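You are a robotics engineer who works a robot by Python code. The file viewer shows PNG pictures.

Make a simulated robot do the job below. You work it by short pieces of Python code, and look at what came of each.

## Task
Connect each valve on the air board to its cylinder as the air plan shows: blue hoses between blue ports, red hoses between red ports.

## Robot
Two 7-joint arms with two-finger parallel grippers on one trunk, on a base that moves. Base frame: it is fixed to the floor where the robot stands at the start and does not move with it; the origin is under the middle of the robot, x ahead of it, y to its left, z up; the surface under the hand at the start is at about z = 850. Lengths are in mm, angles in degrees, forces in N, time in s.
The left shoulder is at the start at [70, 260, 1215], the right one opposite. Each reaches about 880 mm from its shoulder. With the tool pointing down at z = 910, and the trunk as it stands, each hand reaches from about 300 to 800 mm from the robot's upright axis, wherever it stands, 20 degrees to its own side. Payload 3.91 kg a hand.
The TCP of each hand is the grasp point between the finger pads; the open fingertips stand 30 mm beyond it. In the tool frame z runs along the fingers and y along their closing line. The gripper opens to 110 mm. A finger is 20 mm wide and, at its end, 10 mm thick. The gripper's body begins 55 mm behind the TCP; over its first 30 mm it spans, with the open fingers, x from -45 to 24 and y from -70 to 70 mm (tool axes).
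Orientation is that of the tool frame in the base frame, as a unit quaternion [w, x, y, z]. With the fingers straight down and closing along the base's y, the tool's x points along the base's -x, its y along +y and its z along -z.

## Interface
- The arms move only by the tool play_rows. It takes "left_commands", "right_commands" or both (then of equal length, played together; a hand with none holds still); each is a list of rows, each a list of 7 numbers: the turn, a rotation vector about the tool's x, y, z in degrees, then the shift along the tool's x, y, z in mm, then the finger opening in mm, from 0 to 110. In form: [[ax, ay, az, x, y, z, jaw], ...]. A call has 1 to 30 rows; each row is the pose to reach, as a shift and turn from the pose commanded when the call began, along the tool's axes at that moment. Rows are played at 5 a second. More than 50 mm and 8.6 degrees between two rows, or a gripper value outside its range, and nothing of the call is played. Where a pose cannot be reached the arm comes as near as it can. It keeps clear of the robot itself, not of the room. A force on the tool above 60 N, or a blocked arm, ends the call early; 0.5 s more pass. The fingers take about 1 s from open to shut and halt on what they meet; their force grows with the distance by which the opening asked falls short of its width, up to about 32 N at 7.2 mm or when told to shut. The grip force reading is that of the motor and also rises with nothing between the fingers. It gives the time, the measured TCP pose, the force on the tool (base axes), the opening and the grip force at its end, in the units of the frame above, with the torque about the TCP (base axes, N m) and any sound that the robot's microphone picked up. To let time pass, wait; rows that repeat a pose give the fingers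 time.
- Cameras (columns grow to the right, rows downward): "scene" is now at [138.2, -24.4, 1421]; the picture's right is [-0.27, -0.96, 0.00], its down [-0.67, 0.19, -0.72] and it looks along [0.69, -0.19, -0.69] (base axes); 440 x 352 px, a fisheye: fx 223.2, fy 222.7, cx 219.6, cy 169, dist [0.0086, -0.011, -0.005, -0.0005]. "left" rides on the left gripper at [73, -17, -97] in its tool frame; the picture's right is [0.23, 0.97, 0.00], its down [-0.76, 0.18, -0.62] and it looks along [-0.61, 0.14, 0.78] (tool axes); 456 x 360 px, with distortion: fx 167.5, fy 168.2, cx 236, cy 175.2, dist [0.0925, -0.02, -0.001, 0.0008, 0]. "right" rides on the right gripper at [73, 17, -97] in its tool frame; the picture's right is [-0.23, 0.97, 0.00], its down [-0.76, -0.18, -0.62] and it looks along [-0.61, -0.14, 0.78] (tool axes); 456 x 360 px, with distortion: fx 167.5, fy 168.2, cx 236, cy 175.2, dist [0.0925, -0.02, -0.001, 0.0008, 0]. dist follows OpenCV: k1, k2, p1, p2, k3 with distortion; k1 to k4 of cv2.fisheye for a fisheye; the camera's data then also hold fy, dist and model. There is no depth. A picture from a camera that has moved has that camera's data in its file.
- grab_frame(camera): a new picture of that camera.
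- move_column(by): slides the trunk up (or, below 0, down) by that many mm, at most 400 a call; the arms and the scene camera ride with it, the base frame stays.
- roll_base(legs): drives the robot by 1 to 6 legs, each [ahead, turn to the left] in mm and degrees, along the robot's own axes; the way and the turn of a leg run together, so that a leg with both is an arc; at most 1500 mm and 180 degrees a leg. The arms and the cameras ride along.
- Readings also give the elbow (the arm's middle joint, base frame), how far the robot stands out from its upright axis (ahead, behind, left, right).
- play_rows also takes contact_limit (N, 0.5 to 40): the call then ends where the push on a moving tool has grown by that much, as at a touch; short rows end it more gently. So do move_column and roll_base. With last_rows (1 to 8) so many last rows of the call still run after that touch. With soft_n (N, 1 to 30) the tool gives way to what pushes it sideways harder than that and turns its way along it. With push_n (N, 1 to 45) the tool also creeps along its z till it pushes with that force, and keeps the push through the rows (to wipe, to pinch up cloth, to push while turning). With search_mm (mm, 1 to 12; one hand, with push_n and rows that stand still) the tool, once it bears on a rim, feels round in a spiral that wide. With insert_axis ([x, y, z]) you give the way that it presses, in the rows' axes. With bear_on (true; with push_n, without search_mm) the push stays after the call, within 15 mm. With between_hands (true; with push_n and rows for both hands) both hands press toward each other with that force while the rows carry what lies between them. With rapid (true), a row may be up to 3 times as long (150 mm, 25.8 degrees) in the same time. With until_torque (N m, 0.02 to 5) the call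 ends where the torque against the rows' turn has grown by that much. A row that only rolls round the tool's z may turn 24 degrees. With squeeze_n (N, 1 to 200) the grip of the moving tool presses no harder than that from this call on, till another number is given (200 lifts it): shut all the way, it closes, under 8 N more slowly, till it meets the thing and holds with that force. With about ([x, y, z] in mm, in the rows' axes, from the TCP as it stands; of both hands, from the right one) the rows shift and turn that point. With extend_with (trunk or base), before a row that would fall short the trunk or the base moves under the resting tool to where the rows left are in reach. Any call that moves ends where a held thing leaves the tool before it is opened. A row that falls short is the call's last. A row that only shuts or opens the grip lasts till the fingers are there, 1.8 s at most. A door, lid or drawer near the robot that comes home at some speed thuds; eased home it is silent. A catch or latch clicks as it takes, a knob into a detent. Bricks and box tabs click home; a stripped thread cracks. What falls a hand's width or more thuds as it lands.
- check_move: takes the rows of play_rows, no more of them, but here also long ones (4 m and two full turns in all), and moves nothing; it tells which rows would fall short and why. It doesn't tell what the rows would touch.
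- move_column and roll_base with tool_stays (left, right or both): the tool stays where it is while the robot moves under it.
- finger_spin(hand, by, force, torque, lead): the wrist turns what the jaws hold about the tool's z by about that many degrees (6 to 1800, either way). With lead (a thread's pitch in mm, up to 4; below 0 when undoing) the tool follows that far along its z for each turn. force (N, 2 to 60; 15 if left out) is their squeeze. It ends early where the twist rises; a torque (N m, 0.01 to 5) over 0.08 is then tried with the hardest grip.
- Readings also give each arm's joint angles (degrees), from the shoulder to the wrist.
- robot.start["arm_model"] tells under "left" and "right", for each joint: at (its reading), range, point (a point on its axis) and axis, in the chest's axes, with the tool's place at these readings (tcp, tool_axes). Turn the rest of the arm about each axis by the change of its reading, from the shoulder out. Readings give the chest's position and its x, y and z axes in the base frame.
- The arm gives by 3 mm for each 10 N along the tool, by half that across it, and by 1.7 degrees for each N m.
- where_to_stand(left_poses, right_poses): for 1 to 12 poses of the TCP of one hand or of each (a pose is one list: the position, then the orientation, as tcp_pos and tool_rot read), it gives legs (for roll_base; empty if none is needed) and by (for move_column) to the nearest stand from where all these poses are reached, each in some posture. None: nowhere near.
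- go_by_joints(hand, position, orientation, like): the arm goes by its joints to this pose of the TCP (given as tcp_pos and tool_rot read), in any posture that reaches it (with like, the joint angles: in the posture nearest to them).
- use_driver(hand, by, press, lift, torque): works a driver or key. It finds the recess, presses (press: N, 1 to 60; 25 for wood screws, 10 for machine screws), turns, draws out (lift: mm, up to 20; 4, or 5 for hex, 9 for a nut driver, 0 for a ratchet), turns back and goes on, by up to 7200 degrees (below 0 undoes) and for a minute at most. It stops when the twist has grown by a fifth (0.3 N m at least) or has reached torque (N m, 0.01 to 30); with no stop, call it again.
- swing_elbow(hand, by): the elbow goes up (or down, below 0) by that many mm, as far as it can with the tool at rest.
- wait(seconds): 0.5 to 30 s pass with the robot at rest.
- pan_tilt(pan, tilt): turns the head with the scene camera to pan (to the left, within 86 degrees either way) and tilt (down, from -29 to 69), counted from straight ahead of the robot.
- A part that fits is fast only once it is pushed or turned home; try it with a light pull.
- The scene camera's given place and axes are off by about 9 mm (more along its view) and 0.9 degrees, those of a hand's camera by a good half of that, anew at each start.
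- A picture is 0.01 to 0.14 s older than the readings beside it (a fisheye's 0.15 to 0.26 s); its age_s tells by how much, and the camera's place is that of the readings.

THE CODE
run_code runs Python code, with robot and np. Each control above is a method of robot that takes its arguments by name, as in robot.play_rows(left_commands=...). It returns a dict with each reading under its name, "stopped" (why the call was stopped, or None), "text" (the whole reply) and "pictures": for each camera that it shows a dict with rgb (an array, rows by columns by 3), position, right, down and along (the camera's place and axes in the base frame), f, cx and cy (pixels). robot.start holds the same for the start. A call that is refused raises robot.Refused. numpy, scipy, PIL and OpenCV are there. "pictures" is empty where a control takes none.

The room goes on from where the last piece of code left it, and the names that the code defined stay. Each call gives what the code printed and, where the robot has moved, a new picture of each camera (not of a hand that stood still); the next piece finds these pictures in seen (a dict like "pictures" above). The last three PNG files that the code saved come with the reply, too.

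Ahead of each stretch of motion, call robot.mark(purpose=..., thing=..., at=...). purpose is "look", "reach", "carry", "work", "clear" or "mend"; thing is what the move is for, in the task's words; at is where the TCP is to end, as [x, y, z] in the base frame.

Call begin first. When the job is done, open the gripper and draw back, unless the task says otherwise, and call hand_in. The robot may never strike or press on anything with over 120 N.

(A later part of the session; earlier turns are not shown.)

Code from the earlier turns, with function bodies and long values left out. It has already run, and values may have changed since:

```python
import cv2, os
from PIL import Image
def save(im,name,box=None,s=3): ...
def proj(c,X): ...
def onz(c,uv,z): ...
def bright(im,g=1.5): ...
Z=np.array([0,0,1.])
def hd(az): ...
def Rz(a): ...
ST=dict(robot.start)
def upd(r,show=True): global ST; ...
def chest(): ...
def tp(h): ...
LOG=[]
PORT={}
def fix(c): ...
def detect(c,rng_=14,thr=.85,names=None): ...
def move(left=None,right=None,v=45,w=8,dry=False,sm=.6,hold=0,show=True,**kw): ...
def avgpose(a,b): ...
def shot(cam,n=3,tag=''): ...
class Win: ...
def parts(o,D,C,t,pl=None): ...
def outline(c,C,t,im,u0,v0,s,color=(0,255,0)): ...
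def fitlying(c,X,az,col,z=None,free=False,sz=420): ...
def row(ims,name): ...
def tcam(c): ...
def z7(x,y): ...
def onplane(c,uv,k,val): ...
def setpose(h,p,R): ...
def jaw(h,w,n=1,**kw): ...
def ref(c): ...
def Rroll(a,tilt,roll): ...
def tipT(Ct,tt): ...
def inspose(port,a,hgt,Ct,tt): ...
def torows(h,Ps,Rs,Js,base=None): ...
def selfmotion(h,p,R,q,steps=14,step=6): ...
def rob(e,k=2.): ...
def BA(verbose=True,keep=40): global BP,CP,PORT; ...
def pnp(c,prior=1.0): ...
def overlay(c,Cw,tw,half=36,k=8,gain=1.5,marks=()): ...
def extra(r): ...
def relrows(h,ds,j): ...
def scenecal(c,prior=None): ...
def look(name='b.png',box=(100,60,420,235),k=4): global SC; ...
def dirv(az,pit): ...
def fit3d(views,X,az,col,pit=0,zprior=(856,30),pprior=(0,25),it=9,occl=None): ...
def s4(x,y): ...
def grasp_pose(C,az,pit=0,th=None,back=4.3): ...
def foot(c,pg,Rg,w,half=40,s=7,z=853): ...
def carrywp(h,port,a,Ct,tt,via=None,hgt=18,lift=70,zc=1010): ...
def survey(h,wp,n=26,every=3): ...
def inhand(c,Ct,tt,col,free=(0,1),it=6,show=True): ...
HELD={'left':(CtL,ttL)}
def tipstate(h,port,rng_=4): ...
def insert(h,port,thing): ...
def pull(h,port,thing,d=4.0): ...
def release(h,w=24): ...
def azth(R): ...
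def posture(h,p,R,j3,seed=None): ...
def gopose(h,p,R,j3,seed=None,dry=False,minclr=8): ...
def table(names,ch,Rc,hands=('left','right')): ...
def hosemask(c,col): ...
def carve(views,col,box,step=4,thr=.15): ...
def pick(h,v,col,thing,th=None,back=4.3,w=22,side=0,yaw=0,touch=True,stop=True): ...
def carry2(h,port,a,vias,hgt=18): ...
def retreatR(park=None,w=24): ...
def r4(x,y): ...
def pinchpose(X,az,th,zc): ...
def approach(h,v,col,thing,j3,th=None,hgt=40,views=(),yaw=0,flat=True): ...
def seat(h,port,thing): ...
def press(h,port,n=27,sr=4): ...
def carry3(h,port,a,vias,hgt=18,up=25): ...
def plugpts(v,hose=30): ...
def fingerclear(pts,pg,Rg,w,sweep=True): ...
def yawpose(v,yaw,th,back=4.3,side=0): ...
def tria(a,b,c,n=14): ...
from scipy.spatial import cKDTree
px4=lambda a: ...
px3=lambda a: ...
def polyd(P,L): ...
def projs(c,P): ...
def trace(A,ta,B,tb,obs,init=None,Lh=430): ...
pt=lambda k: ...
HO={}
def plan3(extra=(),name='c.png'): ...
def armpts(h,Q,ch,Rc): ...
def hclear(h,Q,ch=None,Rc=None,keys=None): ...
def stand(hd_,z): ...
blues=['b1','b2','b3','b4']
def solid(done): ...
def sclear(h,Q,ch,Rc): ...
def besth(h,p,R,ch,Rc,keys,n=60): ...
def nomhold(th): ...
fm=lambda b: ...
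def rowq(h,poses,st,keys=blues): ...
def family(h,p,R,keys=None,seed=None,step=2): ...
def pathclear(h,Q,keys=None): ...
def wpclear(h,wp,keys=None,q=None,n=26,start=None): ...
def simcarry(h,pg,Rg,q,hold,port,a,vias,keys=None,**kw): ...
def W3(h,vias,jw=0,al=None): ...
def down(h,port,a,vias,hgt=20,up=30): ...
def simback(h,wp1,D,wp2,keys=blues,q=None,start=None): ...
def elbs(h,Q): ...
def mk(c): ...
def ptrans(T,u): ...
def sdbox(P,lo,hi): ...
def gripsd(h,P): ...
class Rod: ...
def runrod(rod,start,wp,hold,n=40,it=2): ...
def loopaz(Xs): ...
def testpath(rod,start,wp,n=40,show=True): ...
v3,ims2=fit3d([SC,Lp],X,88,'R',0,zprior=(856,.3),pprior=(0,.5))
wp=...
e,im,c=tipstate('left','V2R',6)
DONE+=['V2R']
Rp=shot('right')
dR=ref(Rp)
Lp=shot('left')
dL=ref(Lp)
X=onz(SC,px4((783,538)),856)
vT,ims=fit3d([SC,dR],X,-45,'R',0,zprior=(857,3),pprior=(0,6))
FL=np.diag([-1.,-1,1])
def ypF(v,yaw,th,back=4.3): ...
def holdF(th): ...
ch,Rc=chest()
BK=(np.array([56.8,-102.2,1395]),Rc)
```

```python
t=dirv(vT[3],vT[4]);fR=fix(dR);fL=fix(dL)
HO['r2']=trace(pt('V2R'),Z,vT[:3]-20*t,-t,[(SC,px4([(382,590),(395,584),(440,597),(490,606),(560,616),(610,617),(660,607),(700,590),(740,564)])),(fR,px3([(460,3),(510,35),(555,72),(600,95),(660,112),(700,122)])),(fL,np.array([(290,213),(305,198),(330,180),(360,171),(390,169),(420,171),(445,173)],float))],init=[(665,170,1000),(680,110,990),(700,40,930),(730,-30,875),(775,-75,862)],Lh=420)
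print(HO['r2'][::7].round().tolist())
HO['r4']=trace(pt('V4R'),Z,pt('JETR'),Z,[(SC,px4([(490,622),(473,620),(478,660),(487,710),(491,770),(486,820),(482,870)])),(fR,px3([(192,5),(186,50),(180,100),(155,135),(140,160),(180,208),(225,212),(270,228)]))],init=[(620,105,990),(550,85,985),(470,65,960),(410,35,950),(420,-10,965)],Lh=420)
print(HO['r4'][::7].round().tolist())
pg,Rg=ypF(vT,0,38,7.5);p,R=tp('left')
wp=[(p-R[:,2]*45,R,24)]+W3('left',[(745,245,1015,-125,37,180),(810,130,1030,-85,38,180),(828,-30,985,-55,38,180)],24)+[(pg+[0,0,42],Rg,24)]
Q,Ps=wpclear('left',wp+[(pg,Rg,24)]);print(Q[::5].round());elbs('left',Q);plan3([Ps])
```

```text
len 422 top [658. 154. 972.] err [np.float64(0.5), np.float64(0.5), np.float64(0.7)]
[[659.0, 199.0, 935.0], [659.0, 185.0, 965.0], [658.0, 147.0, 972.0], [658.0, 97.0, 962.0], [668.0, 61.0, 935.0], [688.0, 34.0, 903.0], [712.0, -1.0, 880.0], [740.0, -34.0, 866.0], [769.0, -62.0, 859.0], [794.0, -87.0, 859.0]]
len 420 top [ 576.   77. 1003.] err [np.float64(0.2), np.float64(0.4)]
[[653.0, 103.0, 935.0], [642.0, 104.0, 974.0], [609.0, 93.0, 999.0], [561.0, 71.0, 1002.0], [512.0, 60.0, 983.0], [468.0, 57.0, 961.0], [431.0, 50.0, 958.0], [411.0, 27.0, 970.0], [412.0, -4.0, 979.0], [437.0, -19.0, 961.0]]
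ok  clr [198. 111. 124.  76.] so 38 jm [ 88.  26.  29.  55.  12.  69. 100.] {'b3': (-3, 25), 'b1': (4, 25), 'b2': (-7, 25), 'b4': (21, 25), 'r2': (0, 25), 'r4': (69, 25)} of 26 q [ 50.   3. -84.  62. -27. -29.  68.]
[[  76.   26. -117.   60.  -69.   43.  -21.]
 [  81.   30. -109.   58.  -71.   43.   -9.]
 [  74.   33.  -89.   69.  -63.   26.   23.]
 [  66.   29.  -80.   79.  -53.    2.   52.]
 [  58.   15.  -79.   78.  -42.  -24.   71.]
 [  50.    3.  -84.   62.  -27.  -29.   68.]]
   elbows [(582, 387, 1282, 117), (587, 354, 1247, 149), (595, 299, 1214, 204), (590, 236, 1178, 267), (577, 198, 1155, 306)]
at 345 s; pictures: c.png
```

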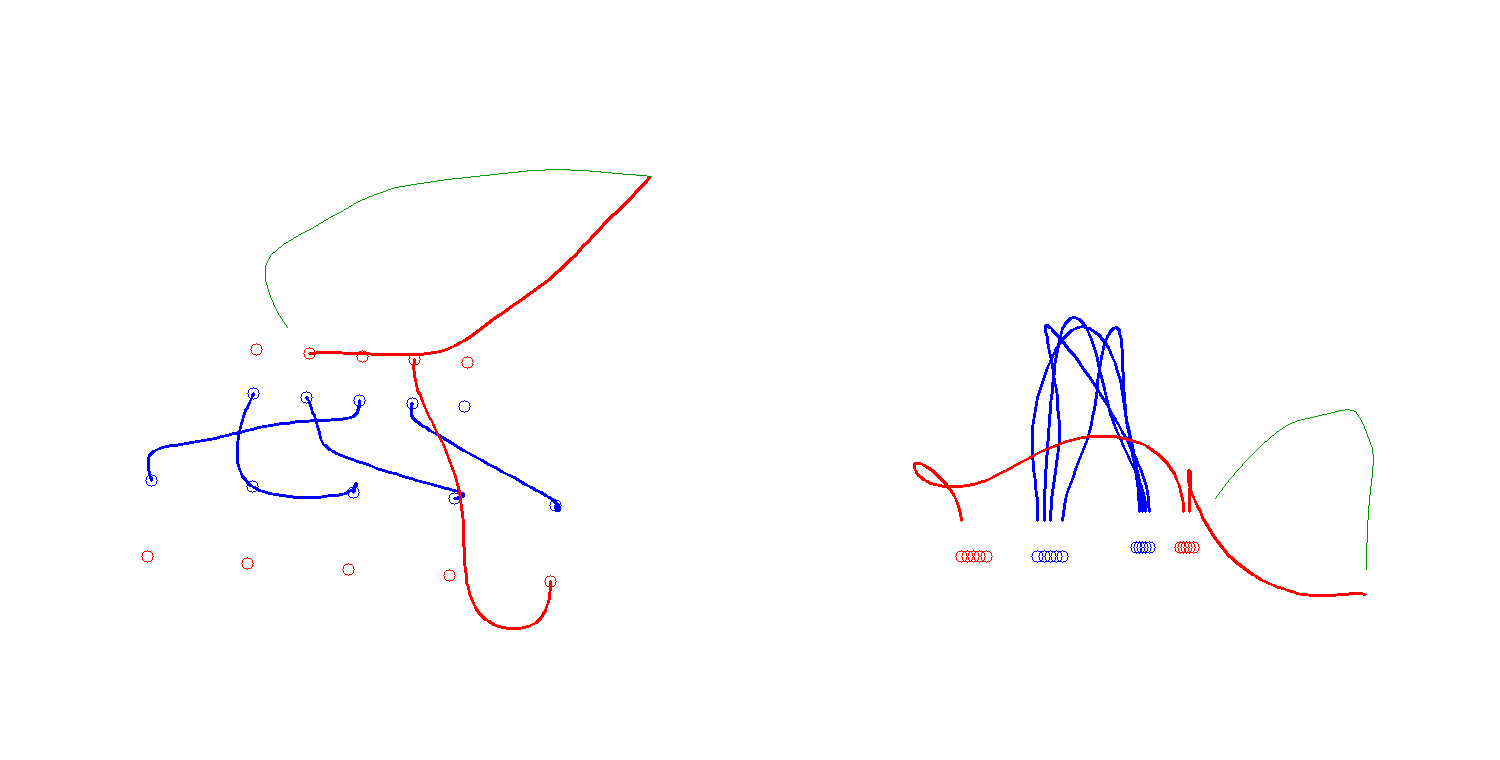

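```python
wpa=[(p-R[:,2]*45,R,24)]+W3('left',[(740,235,1020,-125,37,180)],24)
Q,Ps=wpclear('left',wpa,n=8);q1=Q[-1]
for j3 in (-110,-120,-130):
    qa=posture('left',pg+[0,0,42],Rg,j3,seed=[50,3,-84,62,-27,-29,68]);pathclear('left',np.linspace(q1,qa,20))
    Q,_=wpclear('left',[(pg,Rg,24)],q=qa,n=5,start=(pg+[0,0,42],Rg))
qa=posture('left',pg+[0,0,42],Rg,-120,seed=[50,3,-84,62,-27,-29,68]);qg=wpclear('left',[(pg,Rg,24)],q=qa,n=5,start=(pg+[0,0,42],Rg))[0][-1]
HELD['left']=holdF(38)
def downF(h,port,a,vias,hgt=20,up=30):
    p1,R1=inspose(port,a+180,hgt,*HELD[h]);return W3(h,vias,al=abs(np.degrees(np.arctan2(HELD[h][1][0],HELD[h][1][2]))))+[(p1+[0,0,up],R1,0),(p1,R1,0)]
wp1=[(pg+[0,0,30],Rg,0)]+W3('left',[(815,-100,1000,-55,38,165),(760,-20,1110,-68,40,110),(690,60,1165,-72,42,50),(640,105,1172,-72,44,5)])
wp2=downF('left','SLIDER',-60,[(440,112,1100,-66,50,0)],up=45)
Q,Q2=simback('left',wp1,190,wp2,q=qg,start=(pg,Rg));elbs('left',Q);print(Q[::5].round())
def dens(C,s=3):
    a=np.r_[0,np.cumsum(np.linalg.norm(np.diff(C,axis=0),axis=1))];u=np.arange(0,a[-1],s);return np.array([np.interp(u,a,C[:,k]) for k in range(3)]).T
O=np.vstack([dens(HO[k]) for k in blues+['r4']])
rod=Rod(HO['r2'],Z,150,.8,415,obst=[(cKDTree(O),O)]);rod.step(pg,Rg,HELD['left'],3)
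r_,Xs=testpath(rod,(pg,Rg),wp1+[(wp1[-1][0]-[189,18,0],wp1[-1][1],0)]+wp2,n=60);plan3(Xs[::8].tolist()+[Xs[-1]])
```

```text
ok  clr [375. 124. 229. 108.] so 71 jm [ 88.  48.  28.  56.  12.  69. 149.] {'b3': (67, 0), 'b1': (43, 0), 'b2': (40, 0), 'b4': (106, 0), 'r2': (5, 0), 'r4': (93, 0)} of 8 q [  82.   30. -110.   61.  -72.   42.  -11.]
  clr [194. 124. 161.  71.] so 49 jm [88. 25. 37. 59. 12. 73. 74.] {'b3': (81, 19), 'b1': (102, 19), 'b2': (84, 19), 'b4': (86, 19), 'r2': (39, 18), 'r4': (83, 15)} of 20 q [  68.    2. -110.   71.  -24.  -24.   98.]
ok  clr [194. 302. 147.  95.] so 38 jm [103.  23.  34.  61.  61.  91.  75.] {'b3': (58, 4), 'b1': (78, 4), 'b2': (56, 4), 'b4': (57, 4), 'r2': (0, 4), 'r4': (104, 4)} of 5 q [  64.    0. -113.   63.  -19.  -21.   94.]
  clr [193. 124. 163.  68.] so 51 jm [88. 23. 26. 59. 12. 73. 65.] {'b3': (102, 0), 'b1': (112, 0), 'b2': (104, 19), 'b4': (96, 19), 'r2': (39, 18), 'r4': (84, 15)} of 20 q [  73.   -0. -121.   72.  -19.  -22.  107.]
ok  clr [192. 315. 149.  95.] so 38 jm [98. 21. 24. 62. 65. 94. 65.] {'b3': (85, 4), 'b1': (102, 4), 'b2': (74, 4), 'b4': (67, 4), 'r2': (0, 4), 'r4': (113, 4)} of 5 q [  68.   -2. -123.   64.  -15.  -19.  104.]
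  clr [192. 124. 163.  65.] so 52 jm [88. 20. 18. 59. 12. 73. 58.] {'b3': (102, 0), 'b1': (112, 0), 'b2': (117, 19), 'b4': (102, 19), 'r2': (40, 18), 'r4': (86, 15)} of 20 q [  77.   -3. -129.   72.  -16.  -20.  114.]
ok  clr [190. 329. 150.  95.] so 38 jm [94. 18. 16. 62. 69. 95. 58.] {'b3': (104, 4), 'b1': (118, 4), 'b2': (87, 4), 'b4': (73, 4), 'r2': (0, 4), 'r4': (118, 4)} of 5 q [  71.   -5. -131.   64.  -12.  -17.  111.]
ok  clr [192. 315. 149.  95.] so 38 jm [98. 21. 24. 62. 65. 94. 65.] {'b3': (85, 4), 'b1': (102, 4), 'b2': (74, 4), 'b4': (67, 4), 'r2': (0, 4), 'r4': (113, 4)} of 5 q [  68.   -2. -123.   64.  -15.  -19.  104.]
ok  clr [196.  57. 157.  86.] so 52 jm [51. 22.  1. 10. 66. 95. 68.] {'b1': (101, 25), 'b2': (76, 25), 'b3': (98, 25), 'b4': (82, 0)} of 26 q [ 119.   43. -146.  134.   -6.   -5.  -89.]
  crossing [77. 68. 52. 44. 46. 57. 74. 95.] hand at [ 451.   87. 1172.]
ok  clr [213. 120. 188. 456.] so 34 jm [52. 64.  1. 10. 60. 99. 51.] {'b1': (42, 12), 'b2': (62, 25), 'b3': (112, 14), 'b4': (110, 3)} of 26 q [  70.   41. -142.  109.   24.  -13. -121.]
   elbows [(627, 303, 1502, 197), (605, 338, 1523, 165), (576, 380, 1532, 124), (549, 419, 1524, 86), (523, 450, 1515, 57)]
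[[  71.   -1. -123.   68.  -17.  -20.  104.]
 [  91.    6. -129.   89.  -13.  -12.   80.]
 [ 104.   13. -138.  104.   -5.   -7.   43.]
 [ 114.   19. -146.  117.    2.   -6.    1.]
 [ 118.   32. -146.  127.   -2.   -5.  -46.]
 [ 119.   43. -146.  134.   -6.   -5.  -89.]]
 az [136, 126, 112, 115, 139, 136, 114, 87, 64, 53, 44, 32, 23, 20, 25] 39 gd [21, 33, 42, 39, 28, 26, 29, 40, 41, 39, 38, 37, 38, 41, 44] tw 53
at 345 s; pictures: c.png
```

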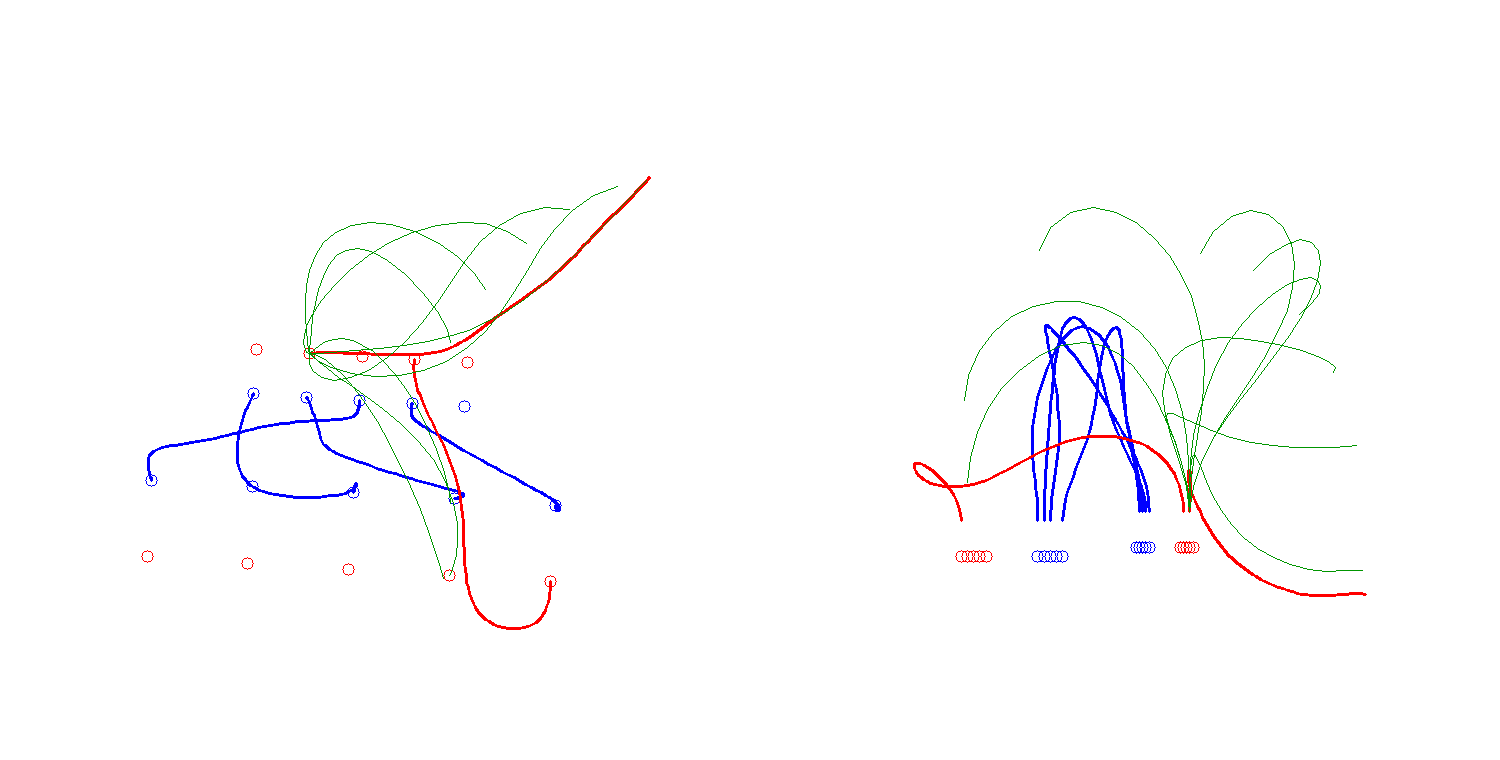

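```python
robot.mark(purpose='clear',thing='red hose in V2',at=list(wpa[-1][0]))
release('left');move(left=wpa,show=False)
robot.mark(purpose='reach',thing='red hose of V2, cylinder end',at=list(pg))
gopose('left',pg+[0,0,42],Rg,-104,seed=[50,3,-84,62,-27,-29,68])
c=shot('left');detect(c,4);d=ref(c);setpose('left',*d['tp'])
Rp=shot('right');detect(Rp,6);dR=ref(Rp)
v,ims=fit3d([d,dR],vT[:3],vT[3],'R',vT[4],zprior=(857,2),pprior=(0,4));row(ims,'c.png');save(bright(c['rgb'],1.5),'a.png',None,2)
```

```text
open 23.5 [0.2, 0.6, 0.1]
goto left [  65.    3. -105.   71.  -26.  -26.   93.] elb [ 624.  206. 1230.] minclr [194. 124. 159. 149.  74.] path [[767.0, 177.0, 969.0], [801.0, 80.0, 925.0], [819.0, -31.0, 913.0]]
left [ 819.  -111.   923.6] q [  62.    4. -100.   71.  -28.  -27.   89.] elb [615.9, 209.5, 1213.6] F [-0.9, -0.4, -0.8] t 349.5 None None
plug [ 834.7 -122.9  854.4  -45.4    0.9] sd [0.5 0.4 0.4 0.4 0.6] fit [0.149, 0.212]
at 350 s; pictures: scene, left, c.png, a.png
```

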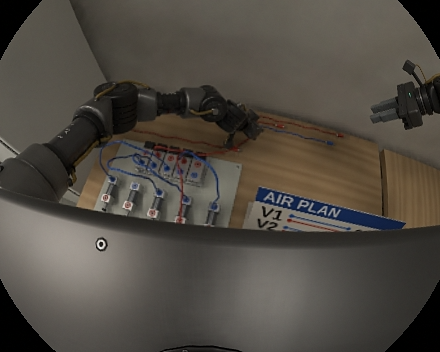

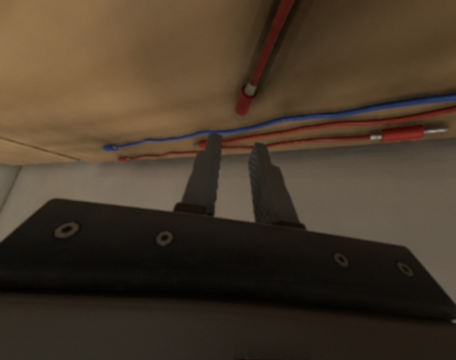

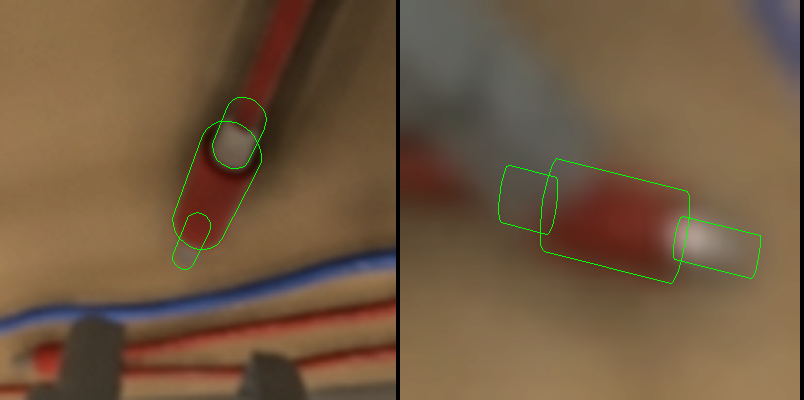

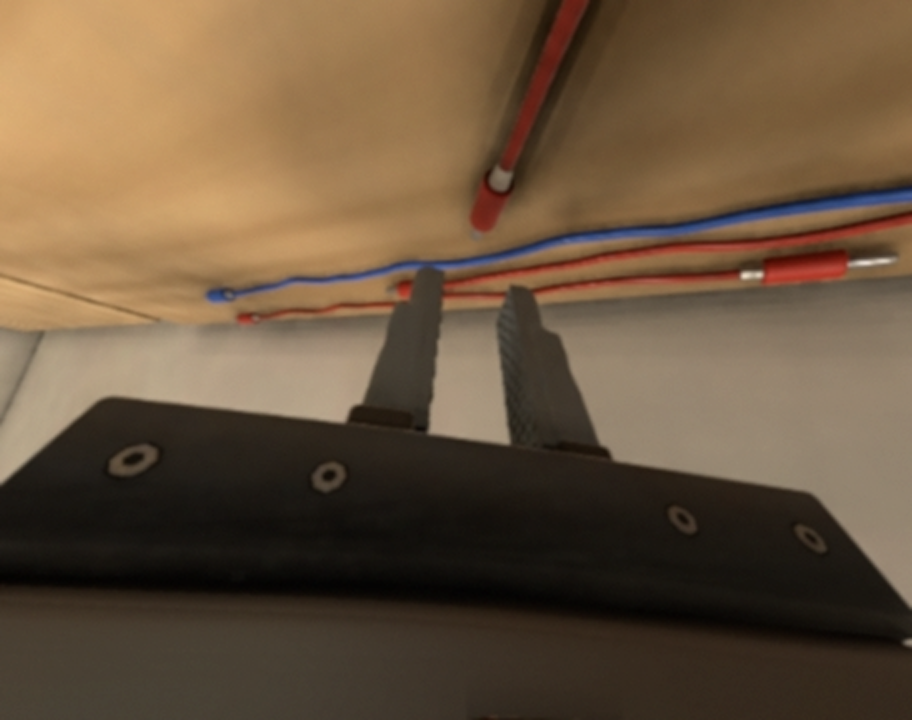

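```python
old=[c_ for c_ in LOG if c_['cam']=='right'][-2]
v,ims=fit3d([d,ref(old)],v[:3],v[3],'R',0,zprior=(856,.25),pprior=(0,.5));row(ims,'c.png')
v_,_=fit3d([d],v[:3],v[3],'R',0,zprior=(856,.1),pprior=(0,.5))
def pickF(h,v,col,thing,th=38,back=7.5,w=24,yaw=0):
    pg,Rg=ypF(v,yaw,th,back)
    robot.mark(purpose='reach',thing=thing,at=list(pg))
    move(**{h:[(pg+[0,0,22],Rg,w),(pg+[0,0,10],Rg,w)]},v=18,sm=.3,show=False)
    c=shot(h);detect(c,3);d=ref(c);p,R=d['tp'];setpose(h,p,R);print('before descent, off by',(p-pg-[0,0,10]).round(1))
    r=move(**{h:[(pg+[0,0,5],Rg,w),(pg+[0,0,-2.5],Rg,w)]},v=3.5,sm=.3,contact_limit=3,show=False)
    c1=shot(h);detect(c1,3);p1=ref(c1)['tp'];print('down, off by',(p1[0]-pg).round(1),'touch' if r['stopped'] else 'no touch')
    jaw(h,0);c2=shot(h);detect(c2,3);p,R=avgpose(p1,ref(c2)['tp'])
    Ct=R.T@(v[:3]-p);tt=R.T@dirv(v[3]+yaw,v[4]);tt[1]=0;tt/=np.linalg.norm(tt);Ct[1]=0
    G=np.array([10-6.5*np.sin(np.radians(th)),0,30.5-6.5*np.cos(np.radians(th))]);nrm=np.array([-tt[2],0,tt[0]])
    print('depth off nominal %.1f'%((Ct-G)@nrm))
    if r['stopped']: Ct=Ct-nrm*((Ct-G)@nrm)*.5
    HELD[h]=(Ct,tt);setpose(h,p,R)
    print('held',Ct,'alpha %.1f'%np.degrees(np.arctan2(tt[0],tt[2])),'finger corner to sleeve end %.1f'%((Ct+tt*12.5-np.array([-10,0,30.5]))@tt))
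    p,R=c2['tp'];row([overlay(ref(c1),v[:3],dirv(v[3],v[4]),k=6,gain=2),overlay(c2,p+R@Ct,R@tt,k=6,gain=2)],'a.png');return c2
if np.linalg.norm(v[:2]-v_[:2])<3: c2=pickF('left',v,'R','red hose of V2, cylinder end',th=38,back=8)
```

```text
plug [ 833.3 -122.1  855.6  -45.4    0.1] sd [0.2 0.2 0.2 0.3 0.4] fit [0.151, 0.073]
plug [ 832.9 -121.6  856.   -45.2    0. ] sd [0.2 0.2 0.1 0.3 0.4] fit [0.158]
before descent, off by [-0.1 -0.7  0.1]
down, off by [1.  0.2 0.4] touch
left jaw 10.9 32.2 F [-3.3, 3.0, 5.4] None
depth off nominal -0.4
held [ 0.2  0.  30.2] alpha -51.9 finger corner to sleeve end 4.2
at 353 s; pictures: scene, left, c.png, a.png
```

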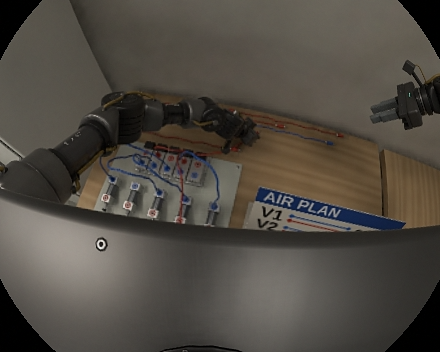

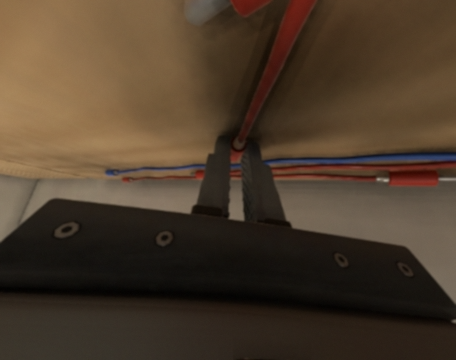

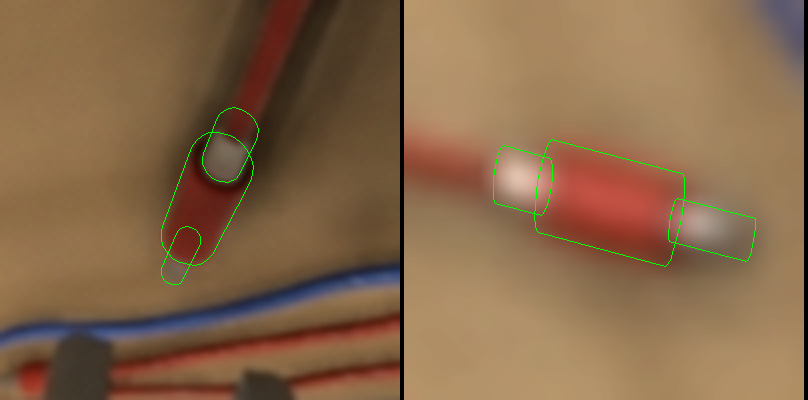

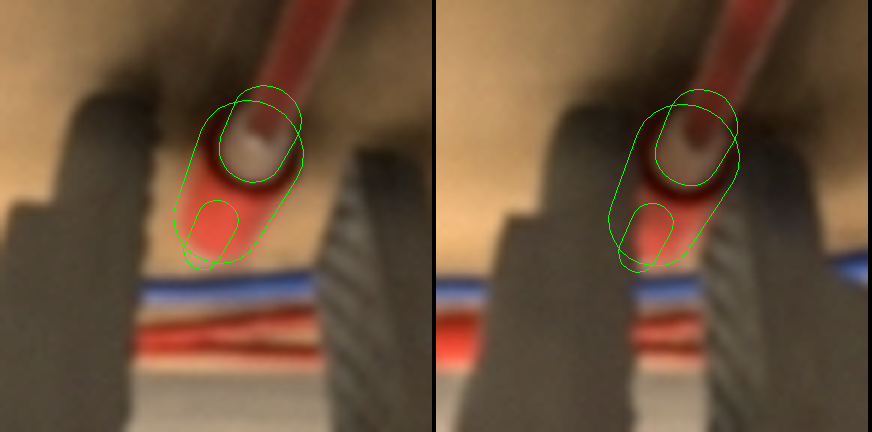

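```python
p,R=tp('left')
wp1=[(p+[0,0,30],R,0)]+W3('left',[(815,-100,1000,-55,38,165),(760,-20,1110,-68,40,110),(690,55,1165,-72,42,50),(645,100,1170,-72,42,5)])
wp2=downF('left','SLIDER',-60,[(440,112,1100,-66,50,0)],up=45)
Q,Q2=simback('left',wp1,190,wp2);elbs('left',Q);print(Q[::5].round(),Q2[::8].round())
```

```text
ok  clr [199.  36. 150.  86.] so 45 jm [62. 26. 22. 11. 52. 93. 85.] {'b1': (64, 0), 'b2': (50, 0), 'b3': (42, 0), 'b4': (62, 0)} of 26 q [ 108.   48. -125.  133.  -24.   -6.  -87.]
  crossing [77. 68. 55. 45. 45. 54. 70. 90.] hand at [ 456.   82. 1170.]
ok  clr [214. 124. 188. 450.] so 36 jm [63. 69. 19. 11. 61. 99. 48.] {'b1': (43, 12), 'b2': (62, 25), 'b3': (112, 15), 'b4': (105, 2)} of 26 q [  63.   46. -128.  109.   14.  -12. -124.]
   elbows [(616, 364, 1422, 138), (593, 396, 1444, 107), (566, 427, 1461, 78), (542, 451, 1465, 55), (519, 471, 1465, 36)]
[[  61.    3. -102.   66.  -24.  -22.   83.]
 [  79.   13. -107.   89.  -30.  -16.   64.]
 [  91.   22. -113.  104.  -27.   -9.   32.]
 [  99.   31. -119.  117.  -24.   -7.   -7.]
 [ 106.   40. -122.  127.  -23.   -5.  -48.]
 [ 108.   48. -125.  133.  -24.   -6.  -87.]] [[ 107.   49. -125.  133.  -23.   -6.  -88.]
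 [  90.   56. -128.  131.   -8.  -13. -110.]
 [  75.   52. -128.  123.    5.  -16. -119.]
 [  64.   46. -128.  110.   14.  -12. -124.]]
at 353 s; pictures: none, as the robot has not moved
```

```python
robot.mark(purpose='carry',thing='red hose of V2 to SLIDE',at=list(wp2[-1][0]))
r=move(left=wp1)
if not r['stopped'] and ST['left_gripper_width']>9:
    r=upd(robot.roll_base(legs=[[-188,0]]),True)
look('b.png',(60,0,440,260),4)
```

```text
left [ 645.5   97.4 1171.5] err [ 0.5 -2.6  1.5] [ 0.2  0.  -0.2] q [ 108.   48. -124.  133.  -25.   -6.  -86.] elb [ 518.  471. 1463.] clr [249.  38. 201. 304. 259.] F [0.0, -0.1, 0.3] w 10.9 31.9
t 359.2 stopped None chest z 1394.7 {"left joints allow a turn about the tool's z of": [80.0, -250.0]}
left [ 452.9   79.4 1172.2] q [ 108.   48. -124.  134.  -25.   -6.  -86.] elb [ 330.  452. 1463.] F [-0.4, -0.2, -0.3] w 10.9 32.4
right [ 524.8 -419.7 1235.3] q [  92.   76.  -78.  121.  -70.   19. -105.] elb [ 299. -700. 1406.] F [-0.4, 0.3, 0.5] w 25.0 0.1
t 361.3 stopped None chest [44.7, -102.7, 1394.4] [44.5, -101.5, 5.1]
at 362 s; pictures: scene, right, left, b.png
```

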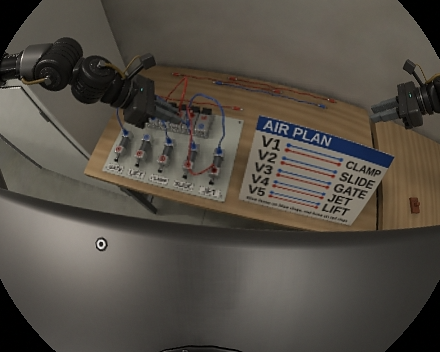

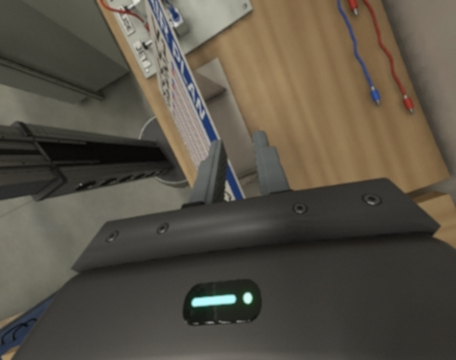

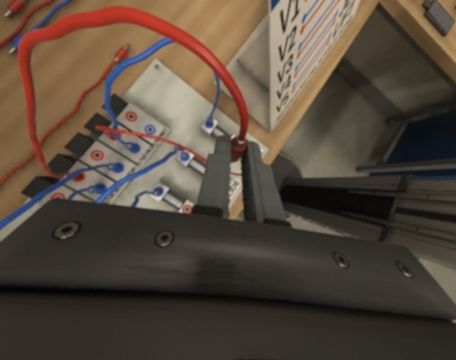

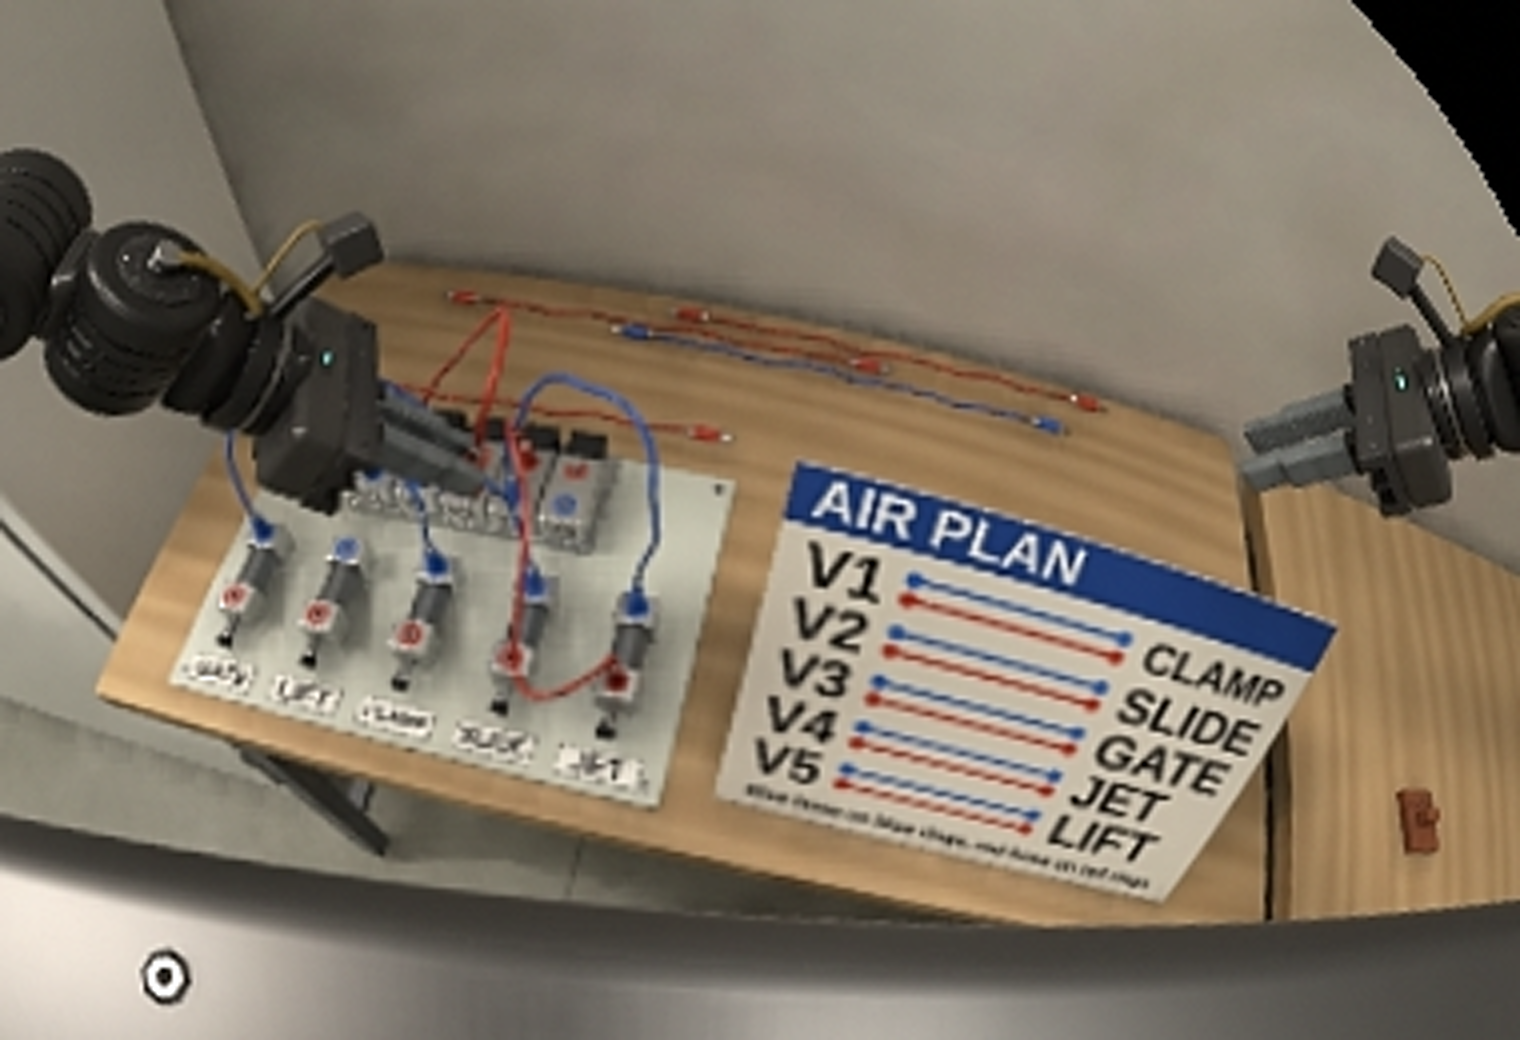

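```python
c=shot('left');detect(c,6);d=ref(c);print(list(c['det']),d['tp'][0]-tp('left')[0]);setpose('left',*d['tp'])
p1,R1=inspose('SLIDER',120,14,*HELD['left'])
wp2=W3('left',[(440,108,1100,-66,50,0)])+[(p1+[-4,12,45],R1,0),(p1+[-1,4,12],R1,0),(p1,R1,0)]
wpclear('left',wp2)
r=move(left=wp2,v=32)
e,im,c=tipstate('left','SLIDER',6);f=fix(ref(c));im=bright(cv2.resize(c['rgb'],None,fx=4,fy=4,interpolation=cv2.INTER_CUBIC),1.4)
def drawall(f,im,k=4):
    for kk in PORT:
        if np.dot(PORT[kk]-f['position'],f['along'])<20: continue
        P=PORT[kk]+10*np.array([hd(a) for a in range(0,361,15)]);cv2.polylines(im,[((proj(f,P)+.5)*k).astype(np.int32)],False,(255,255,0),1)
        if kk in DONE: outline(f,PORT[kk]+[0,0,13.3],-Z,im,0,0,k)
drawall(f,im);p,R=ref(c)['tp'];outline(f,p+R@HELD['left'][0],R@HELD['left'][1],im,0,0,4);Image.fromarray(im[:960,:1500]).save('a.png');look('b.png',(110,100,230,210),9)
```

```text
['V3R', 'CLAMPR', 'V5B', 'V5R'] [ 2.8  0.6 -2.7]
ok  clr [217. 127. 191. 450.] so 64 jm [ 63.  71.  19.  11.  60. 100.  49.] {'b3': (114, 15), 'b1': (44, 13), 'b2': (63, 25), 'b4': (104, 2), 'r2': (175, 25), 'r4': (13, 25)} of 26 q [  67.   48. -127.  114.   11.  -13. -123.]
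left [445.6  90.6 955.3] err [ 0.8 -1.   1.5] [-0.1  0.2 -0.1] q [  64.   50. -123.  114.    8.  -14. -124.] elb [ 301.  457. 1262.] clr [216. 148. 215.  63. 478.] F [0.1, 0.4, 0.0] w 10.9 32.1
t 363.8 stopped None chest z 1393.5 {"left joints allow a turn about the tool's z of": [50.0, -300.0]}
tip-port [-0.1 -0.8 16.7] tilt [-0.0, -0.0] marks ['V5B', 'V5R']
at 364 s; pictures: scene, left, a.png, b.png
```

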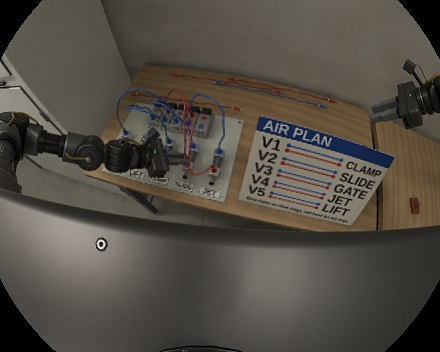

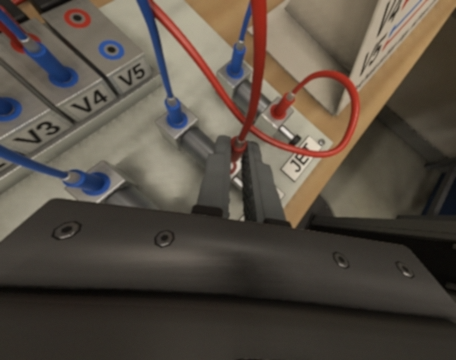

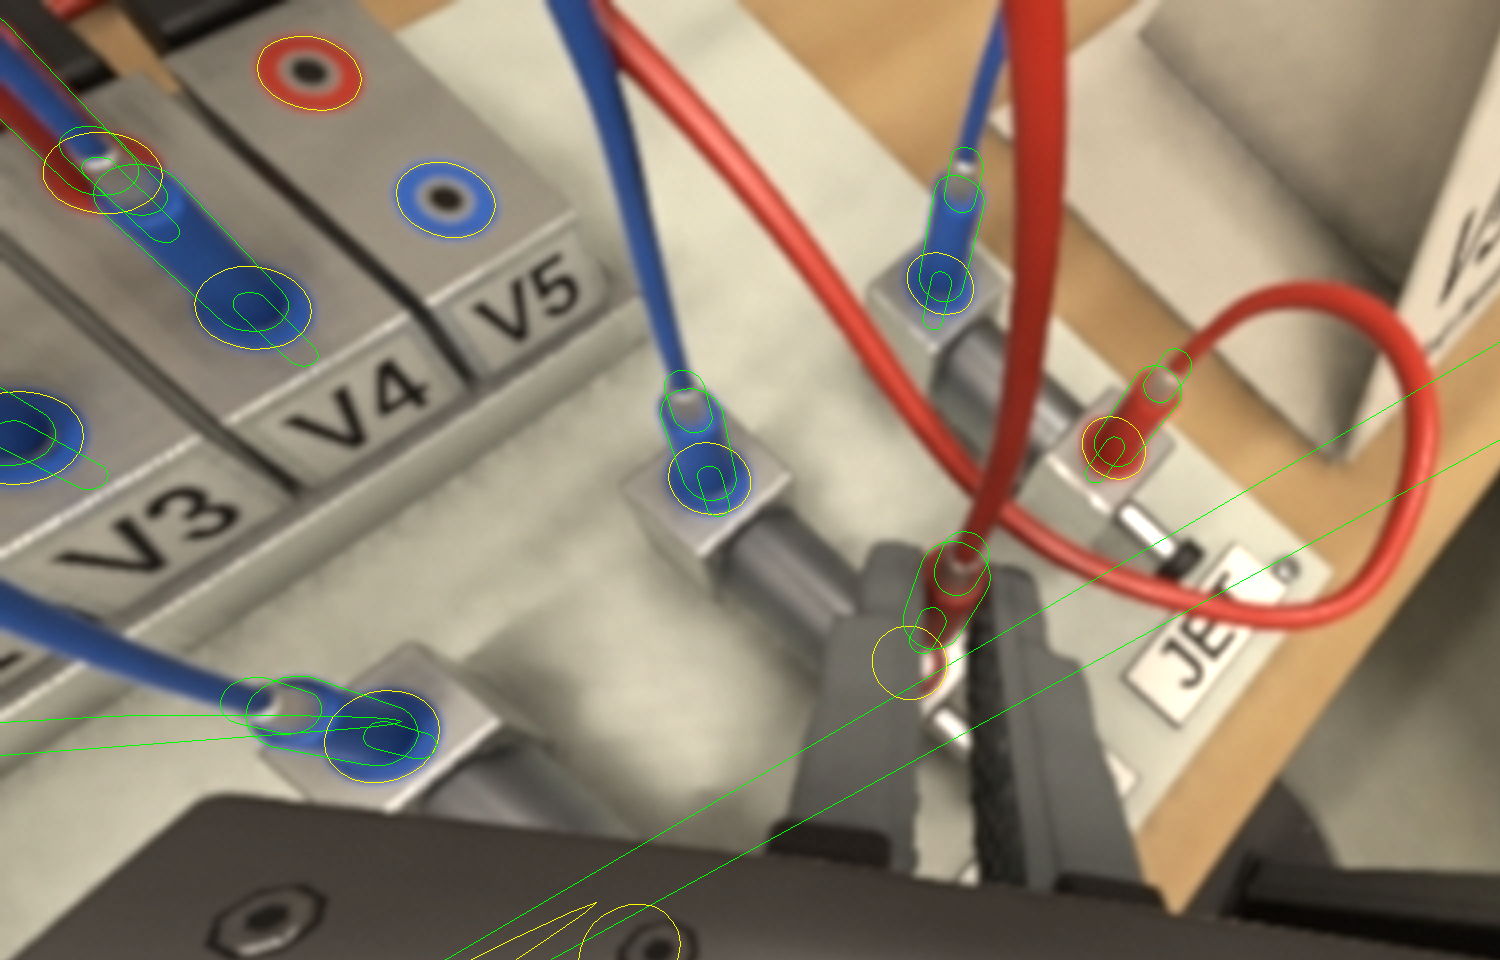

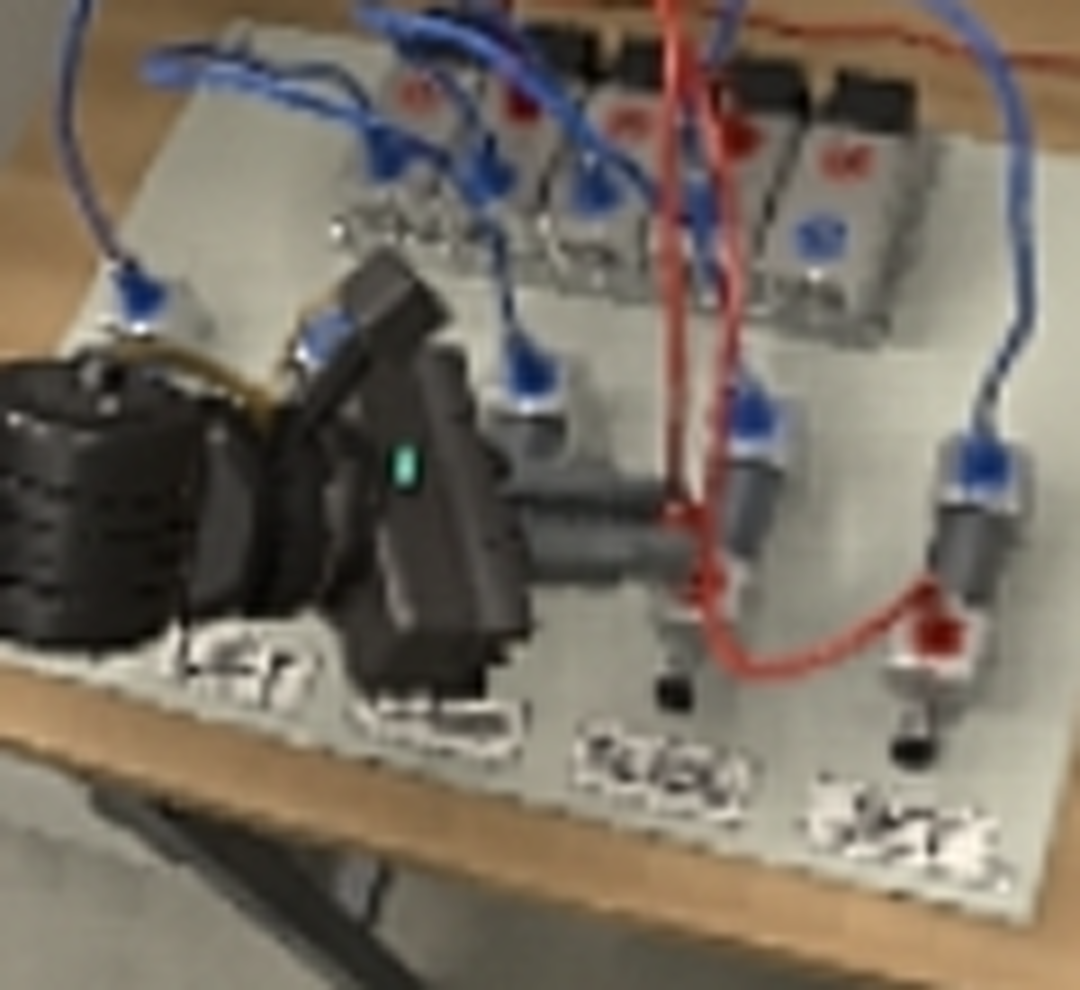

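```python
ok=seat('left','SLIDER','red hose of V2')
```

```text
tip-port [-0.4 -0.6 17.1] tilt [-0.0, -0.0] marks ['V5B', 'V5R']
tip-port [-1.3 -0.3  2.4] tilt [-0.01, -0.0] marks ['V5B']
{'left_mean force': [-1.15, 2.11, 8.83], 'right_mean force': [0.0, 0.07, 0.02], 'the left tool went since the first touch': [-1.0, 1.5, -11.6], 'heard': 'snap'} | stopped in row 3 (left hand): it sank and bears again, or is held from two sides; the commanded pose is now the measured one 369.3 [-1.8, -0.9, 1.6] 10.9
tip-port [  1.5  -1.5 -12.8] tilt [0.03, -0.06] marks ['V5B']
pull [-2.42, -2.26, -8.16] [-2.1, -1.8, -8.3] None None
tip-port [  0.7  -1.3 -12.1] tilt [0.03, -0.05] marks ['V5B']
holds
at 370 s; pictures: scene, left, a.png
```

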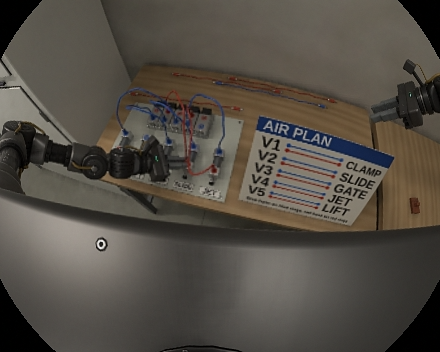

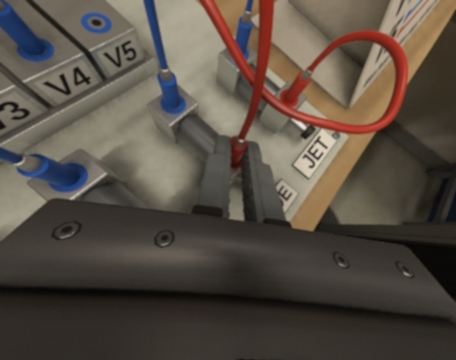

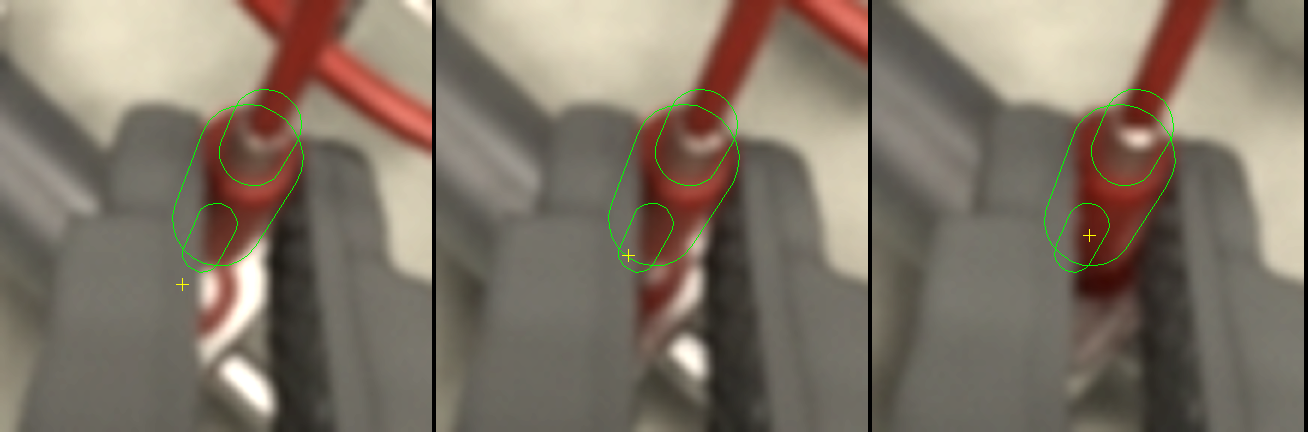

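```python
DONE+=['SLIDER'];SOL=cKDTree(solid(DONE));HO['r2']=dens(r_.X,6)
p,R=tp('left')
wp=[(p-R[:,2]*45,R,24)]+W3('left',[(415,150,1040,-60,48,0),(435,160,1165,-55,40,0),(540,190,1200,-30,40,0),(600,225,1195,0,44,0),(620,240,1185,20,48,0)],24)
Q,Ps=wpclear('left',wp);print(Q[::5].round());elbs('left',Q)
ch,Rc=chest()
for z in (1394,1360,1340,1320):
    print(z,''.join(fm(besth('left',*yawpose(v3,yaw,th),np.array([240,-85,z]),Rc,blues)) for th in (53,47) for yaw in (-28,-33,-38)))
for z in (1340,):
    print('V1R',''.join(fm(besth('left',*inspose('V1R',a,-14,*nomhold(53)),np.array([240,-85,z]),Rc,list(HO))) for a in (-100,-120,-140,-160)))
    print('CLAMPR',''.join(fm(besth('left',*inspose('CLAMPR',a+180,-14,*holdF(38)),np.array([50,-102,z]),Rc,list(HO))) for a in (-80,-65,-50,-35)))
    for hd_ in (5,12,18):
        print('B2L right',hd_,''.join(fm(besth('right',*yawpose(np.array([889,42,856,86,0.]),yaw,53),np.array([240,-85,z]),Rz(hd_),list(HO))) for yaw in (0,-10,-20,-30)),
          'V5B',''.join(fm(besth('right',*inspose('V5B',a,-14,*nomhold(53)),np.array([240,-85,z]),Rz(hd_),list(HO))) for a in (110,130,150)))
```

```text
ok  clr [228. 128. 186. 352.] so 42 jm [58. 55. 22.  5. 16. 73. 44.] {'b3': (64, 25), 'b1': (61, 0), 'b2': (71, 0), 'b4': (128, 0), 'r2': (22, 0), 'r4': (30, 0)} of 26 q [ 111.   32. -125.  118.  -68.  -42.    9.]
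[[  59.   51. -122.  110.   13.   -8. -128.]
 [  81.   65. -123.  131.  -10.  -16. -115.]
 [ 107.   63. -119.  139.  -36.  -15.  -80.]
 [ 112.   55. -118.  129.  -42.  -22.  -55.]
 [ 112.   45. -121.  124.  -51.  -36.  -27.]
 [ 111.   32. -125.  118.  -68.  -42.    9.]]
   elbows [(278, 488, 1459, 147), (303, 470, 1472, 135), (329, 448, 1481, 128), (364, 411, 1491, 134), (395, 370, 1496, 156)]
1394    6  19  21 |  10  30  21 |  15  46  21 |   4  28  30 |   8  44  30 |  12  43  30 |
1360    6  27  21 |  10  42  21 |  15  47  21 |   4  36  30 |   8  40  30 |  12  28  30 |
1340    6  27  21 |  10  47  21 |  15  45  21 |   4  43  30 |   8  29  30 |  12  42  30 |
1320    6  27  21 |  10  27  21 |  15  25  21 |   4  46  30 |   8  33  30 |  12  70  30 |
V1R   13  20  66 |  27  29  73 |  21  33  73 |  14  36  73 |
CLAMPR   30  56  33 |  30  61  34 |  28  65  36 |  22  68  46 |
B2L right 5   -7 196  21 |   1 186  21 |  10 171  21 |  18 158  21 | V5B   30  44  66 |  28  41  67 |  19  30  54 |
B2L right 12   -7 182  21 |   1 186  21 |  10 171  21 |  18 158  21 | V5B   30  44  66 |  30  41  67 |  29  30  54 |
B2L right 18   -7 201  21 |   1 186  21 |  10 171  21 |  18 158  21 | V5B   30  44  66 |  30  41  67 |  30  30  54 |
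at 370 s; pictures: none, as the robot has not moved
```

```python
robot.mark(purpose='clear',thing='red hose in SLIDE',at=list(wp[1][0]))
release('left');r=move(left=wp)
SCb=None;look('a.png',(110,70,230,210),8);SCb=SC
pg,Rg=yawpose(v3,-33,53,back=2)
robot.mark(purpose='reach',thing='red hose for V1, valve end',at=list(pg))
r=upd(robot.roll_base(legs=[[194,0]]),True)
r=upd(robot.move_column(by=-45),True)
look('b.png',(60,0,440,260),4);Lp=shot('left');Rp=shot('right');save(bright(Lp['rgb'],1.4),'c.png',None,3)
```

```text
open 24.0 [0.1, 0.1, 0.4]
left [ 622.2  239.4 1185.5] err [ 2.2 -0.6  0.5] [-0.   0.3  0.1] q [ 111.   32. -124.  117.  -68.  -42.    8.] elb [ 397.  373. 1496.] clr [279. 157. 243. 302. 350.] F [0.5, 0.0, -0.2] w 24.0 0.1
t 375.1 stopped None chest z 1393.7 {"left joints allow a turn about the tool's z of": [180.0, -160.0]}
left [ 816.   257.  1183.3] q [ 110.   31. -124.  117.  -69.  -42.    9.] elb [ 588.  384. 1496.] F [0.3, -1.0, -1.1] w 24.0 0.1
right [ 721.7 -402.6 1232.7] q [  91.   76.  -76.  121.  -71.   18. -105.] elb [ 491. -685. 1404.] F [0.3, 0.3, -0.1] w 25.0 0.0
t 377.2 stopped None chest [243.4, -84.1, 1394.2] [240.7, -85.7, 5.3]
left [ 812.1  256.6 1139.4] q [ 110.   31. -124.  117.  -69.  -42.   10.] elb [ 587.  385. 1452.] F [-0.1, -0.8, -0.3] w 24.0 0.0
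right [ 718.6 -402.4 1189.6] q [  90.   76.  -76.  121.  -71.   18. -105.] elb [ 487. -683. 1360.] F [0.1, -0.8, 0.0] w 25.0 0.1
t 378.4 stopped None chest [240.1, -85.6, 1350.9] [240.6, -85.7, 5.3]
at 378 s; pictures: scene, right, left, a.png, b.png, c.png
```

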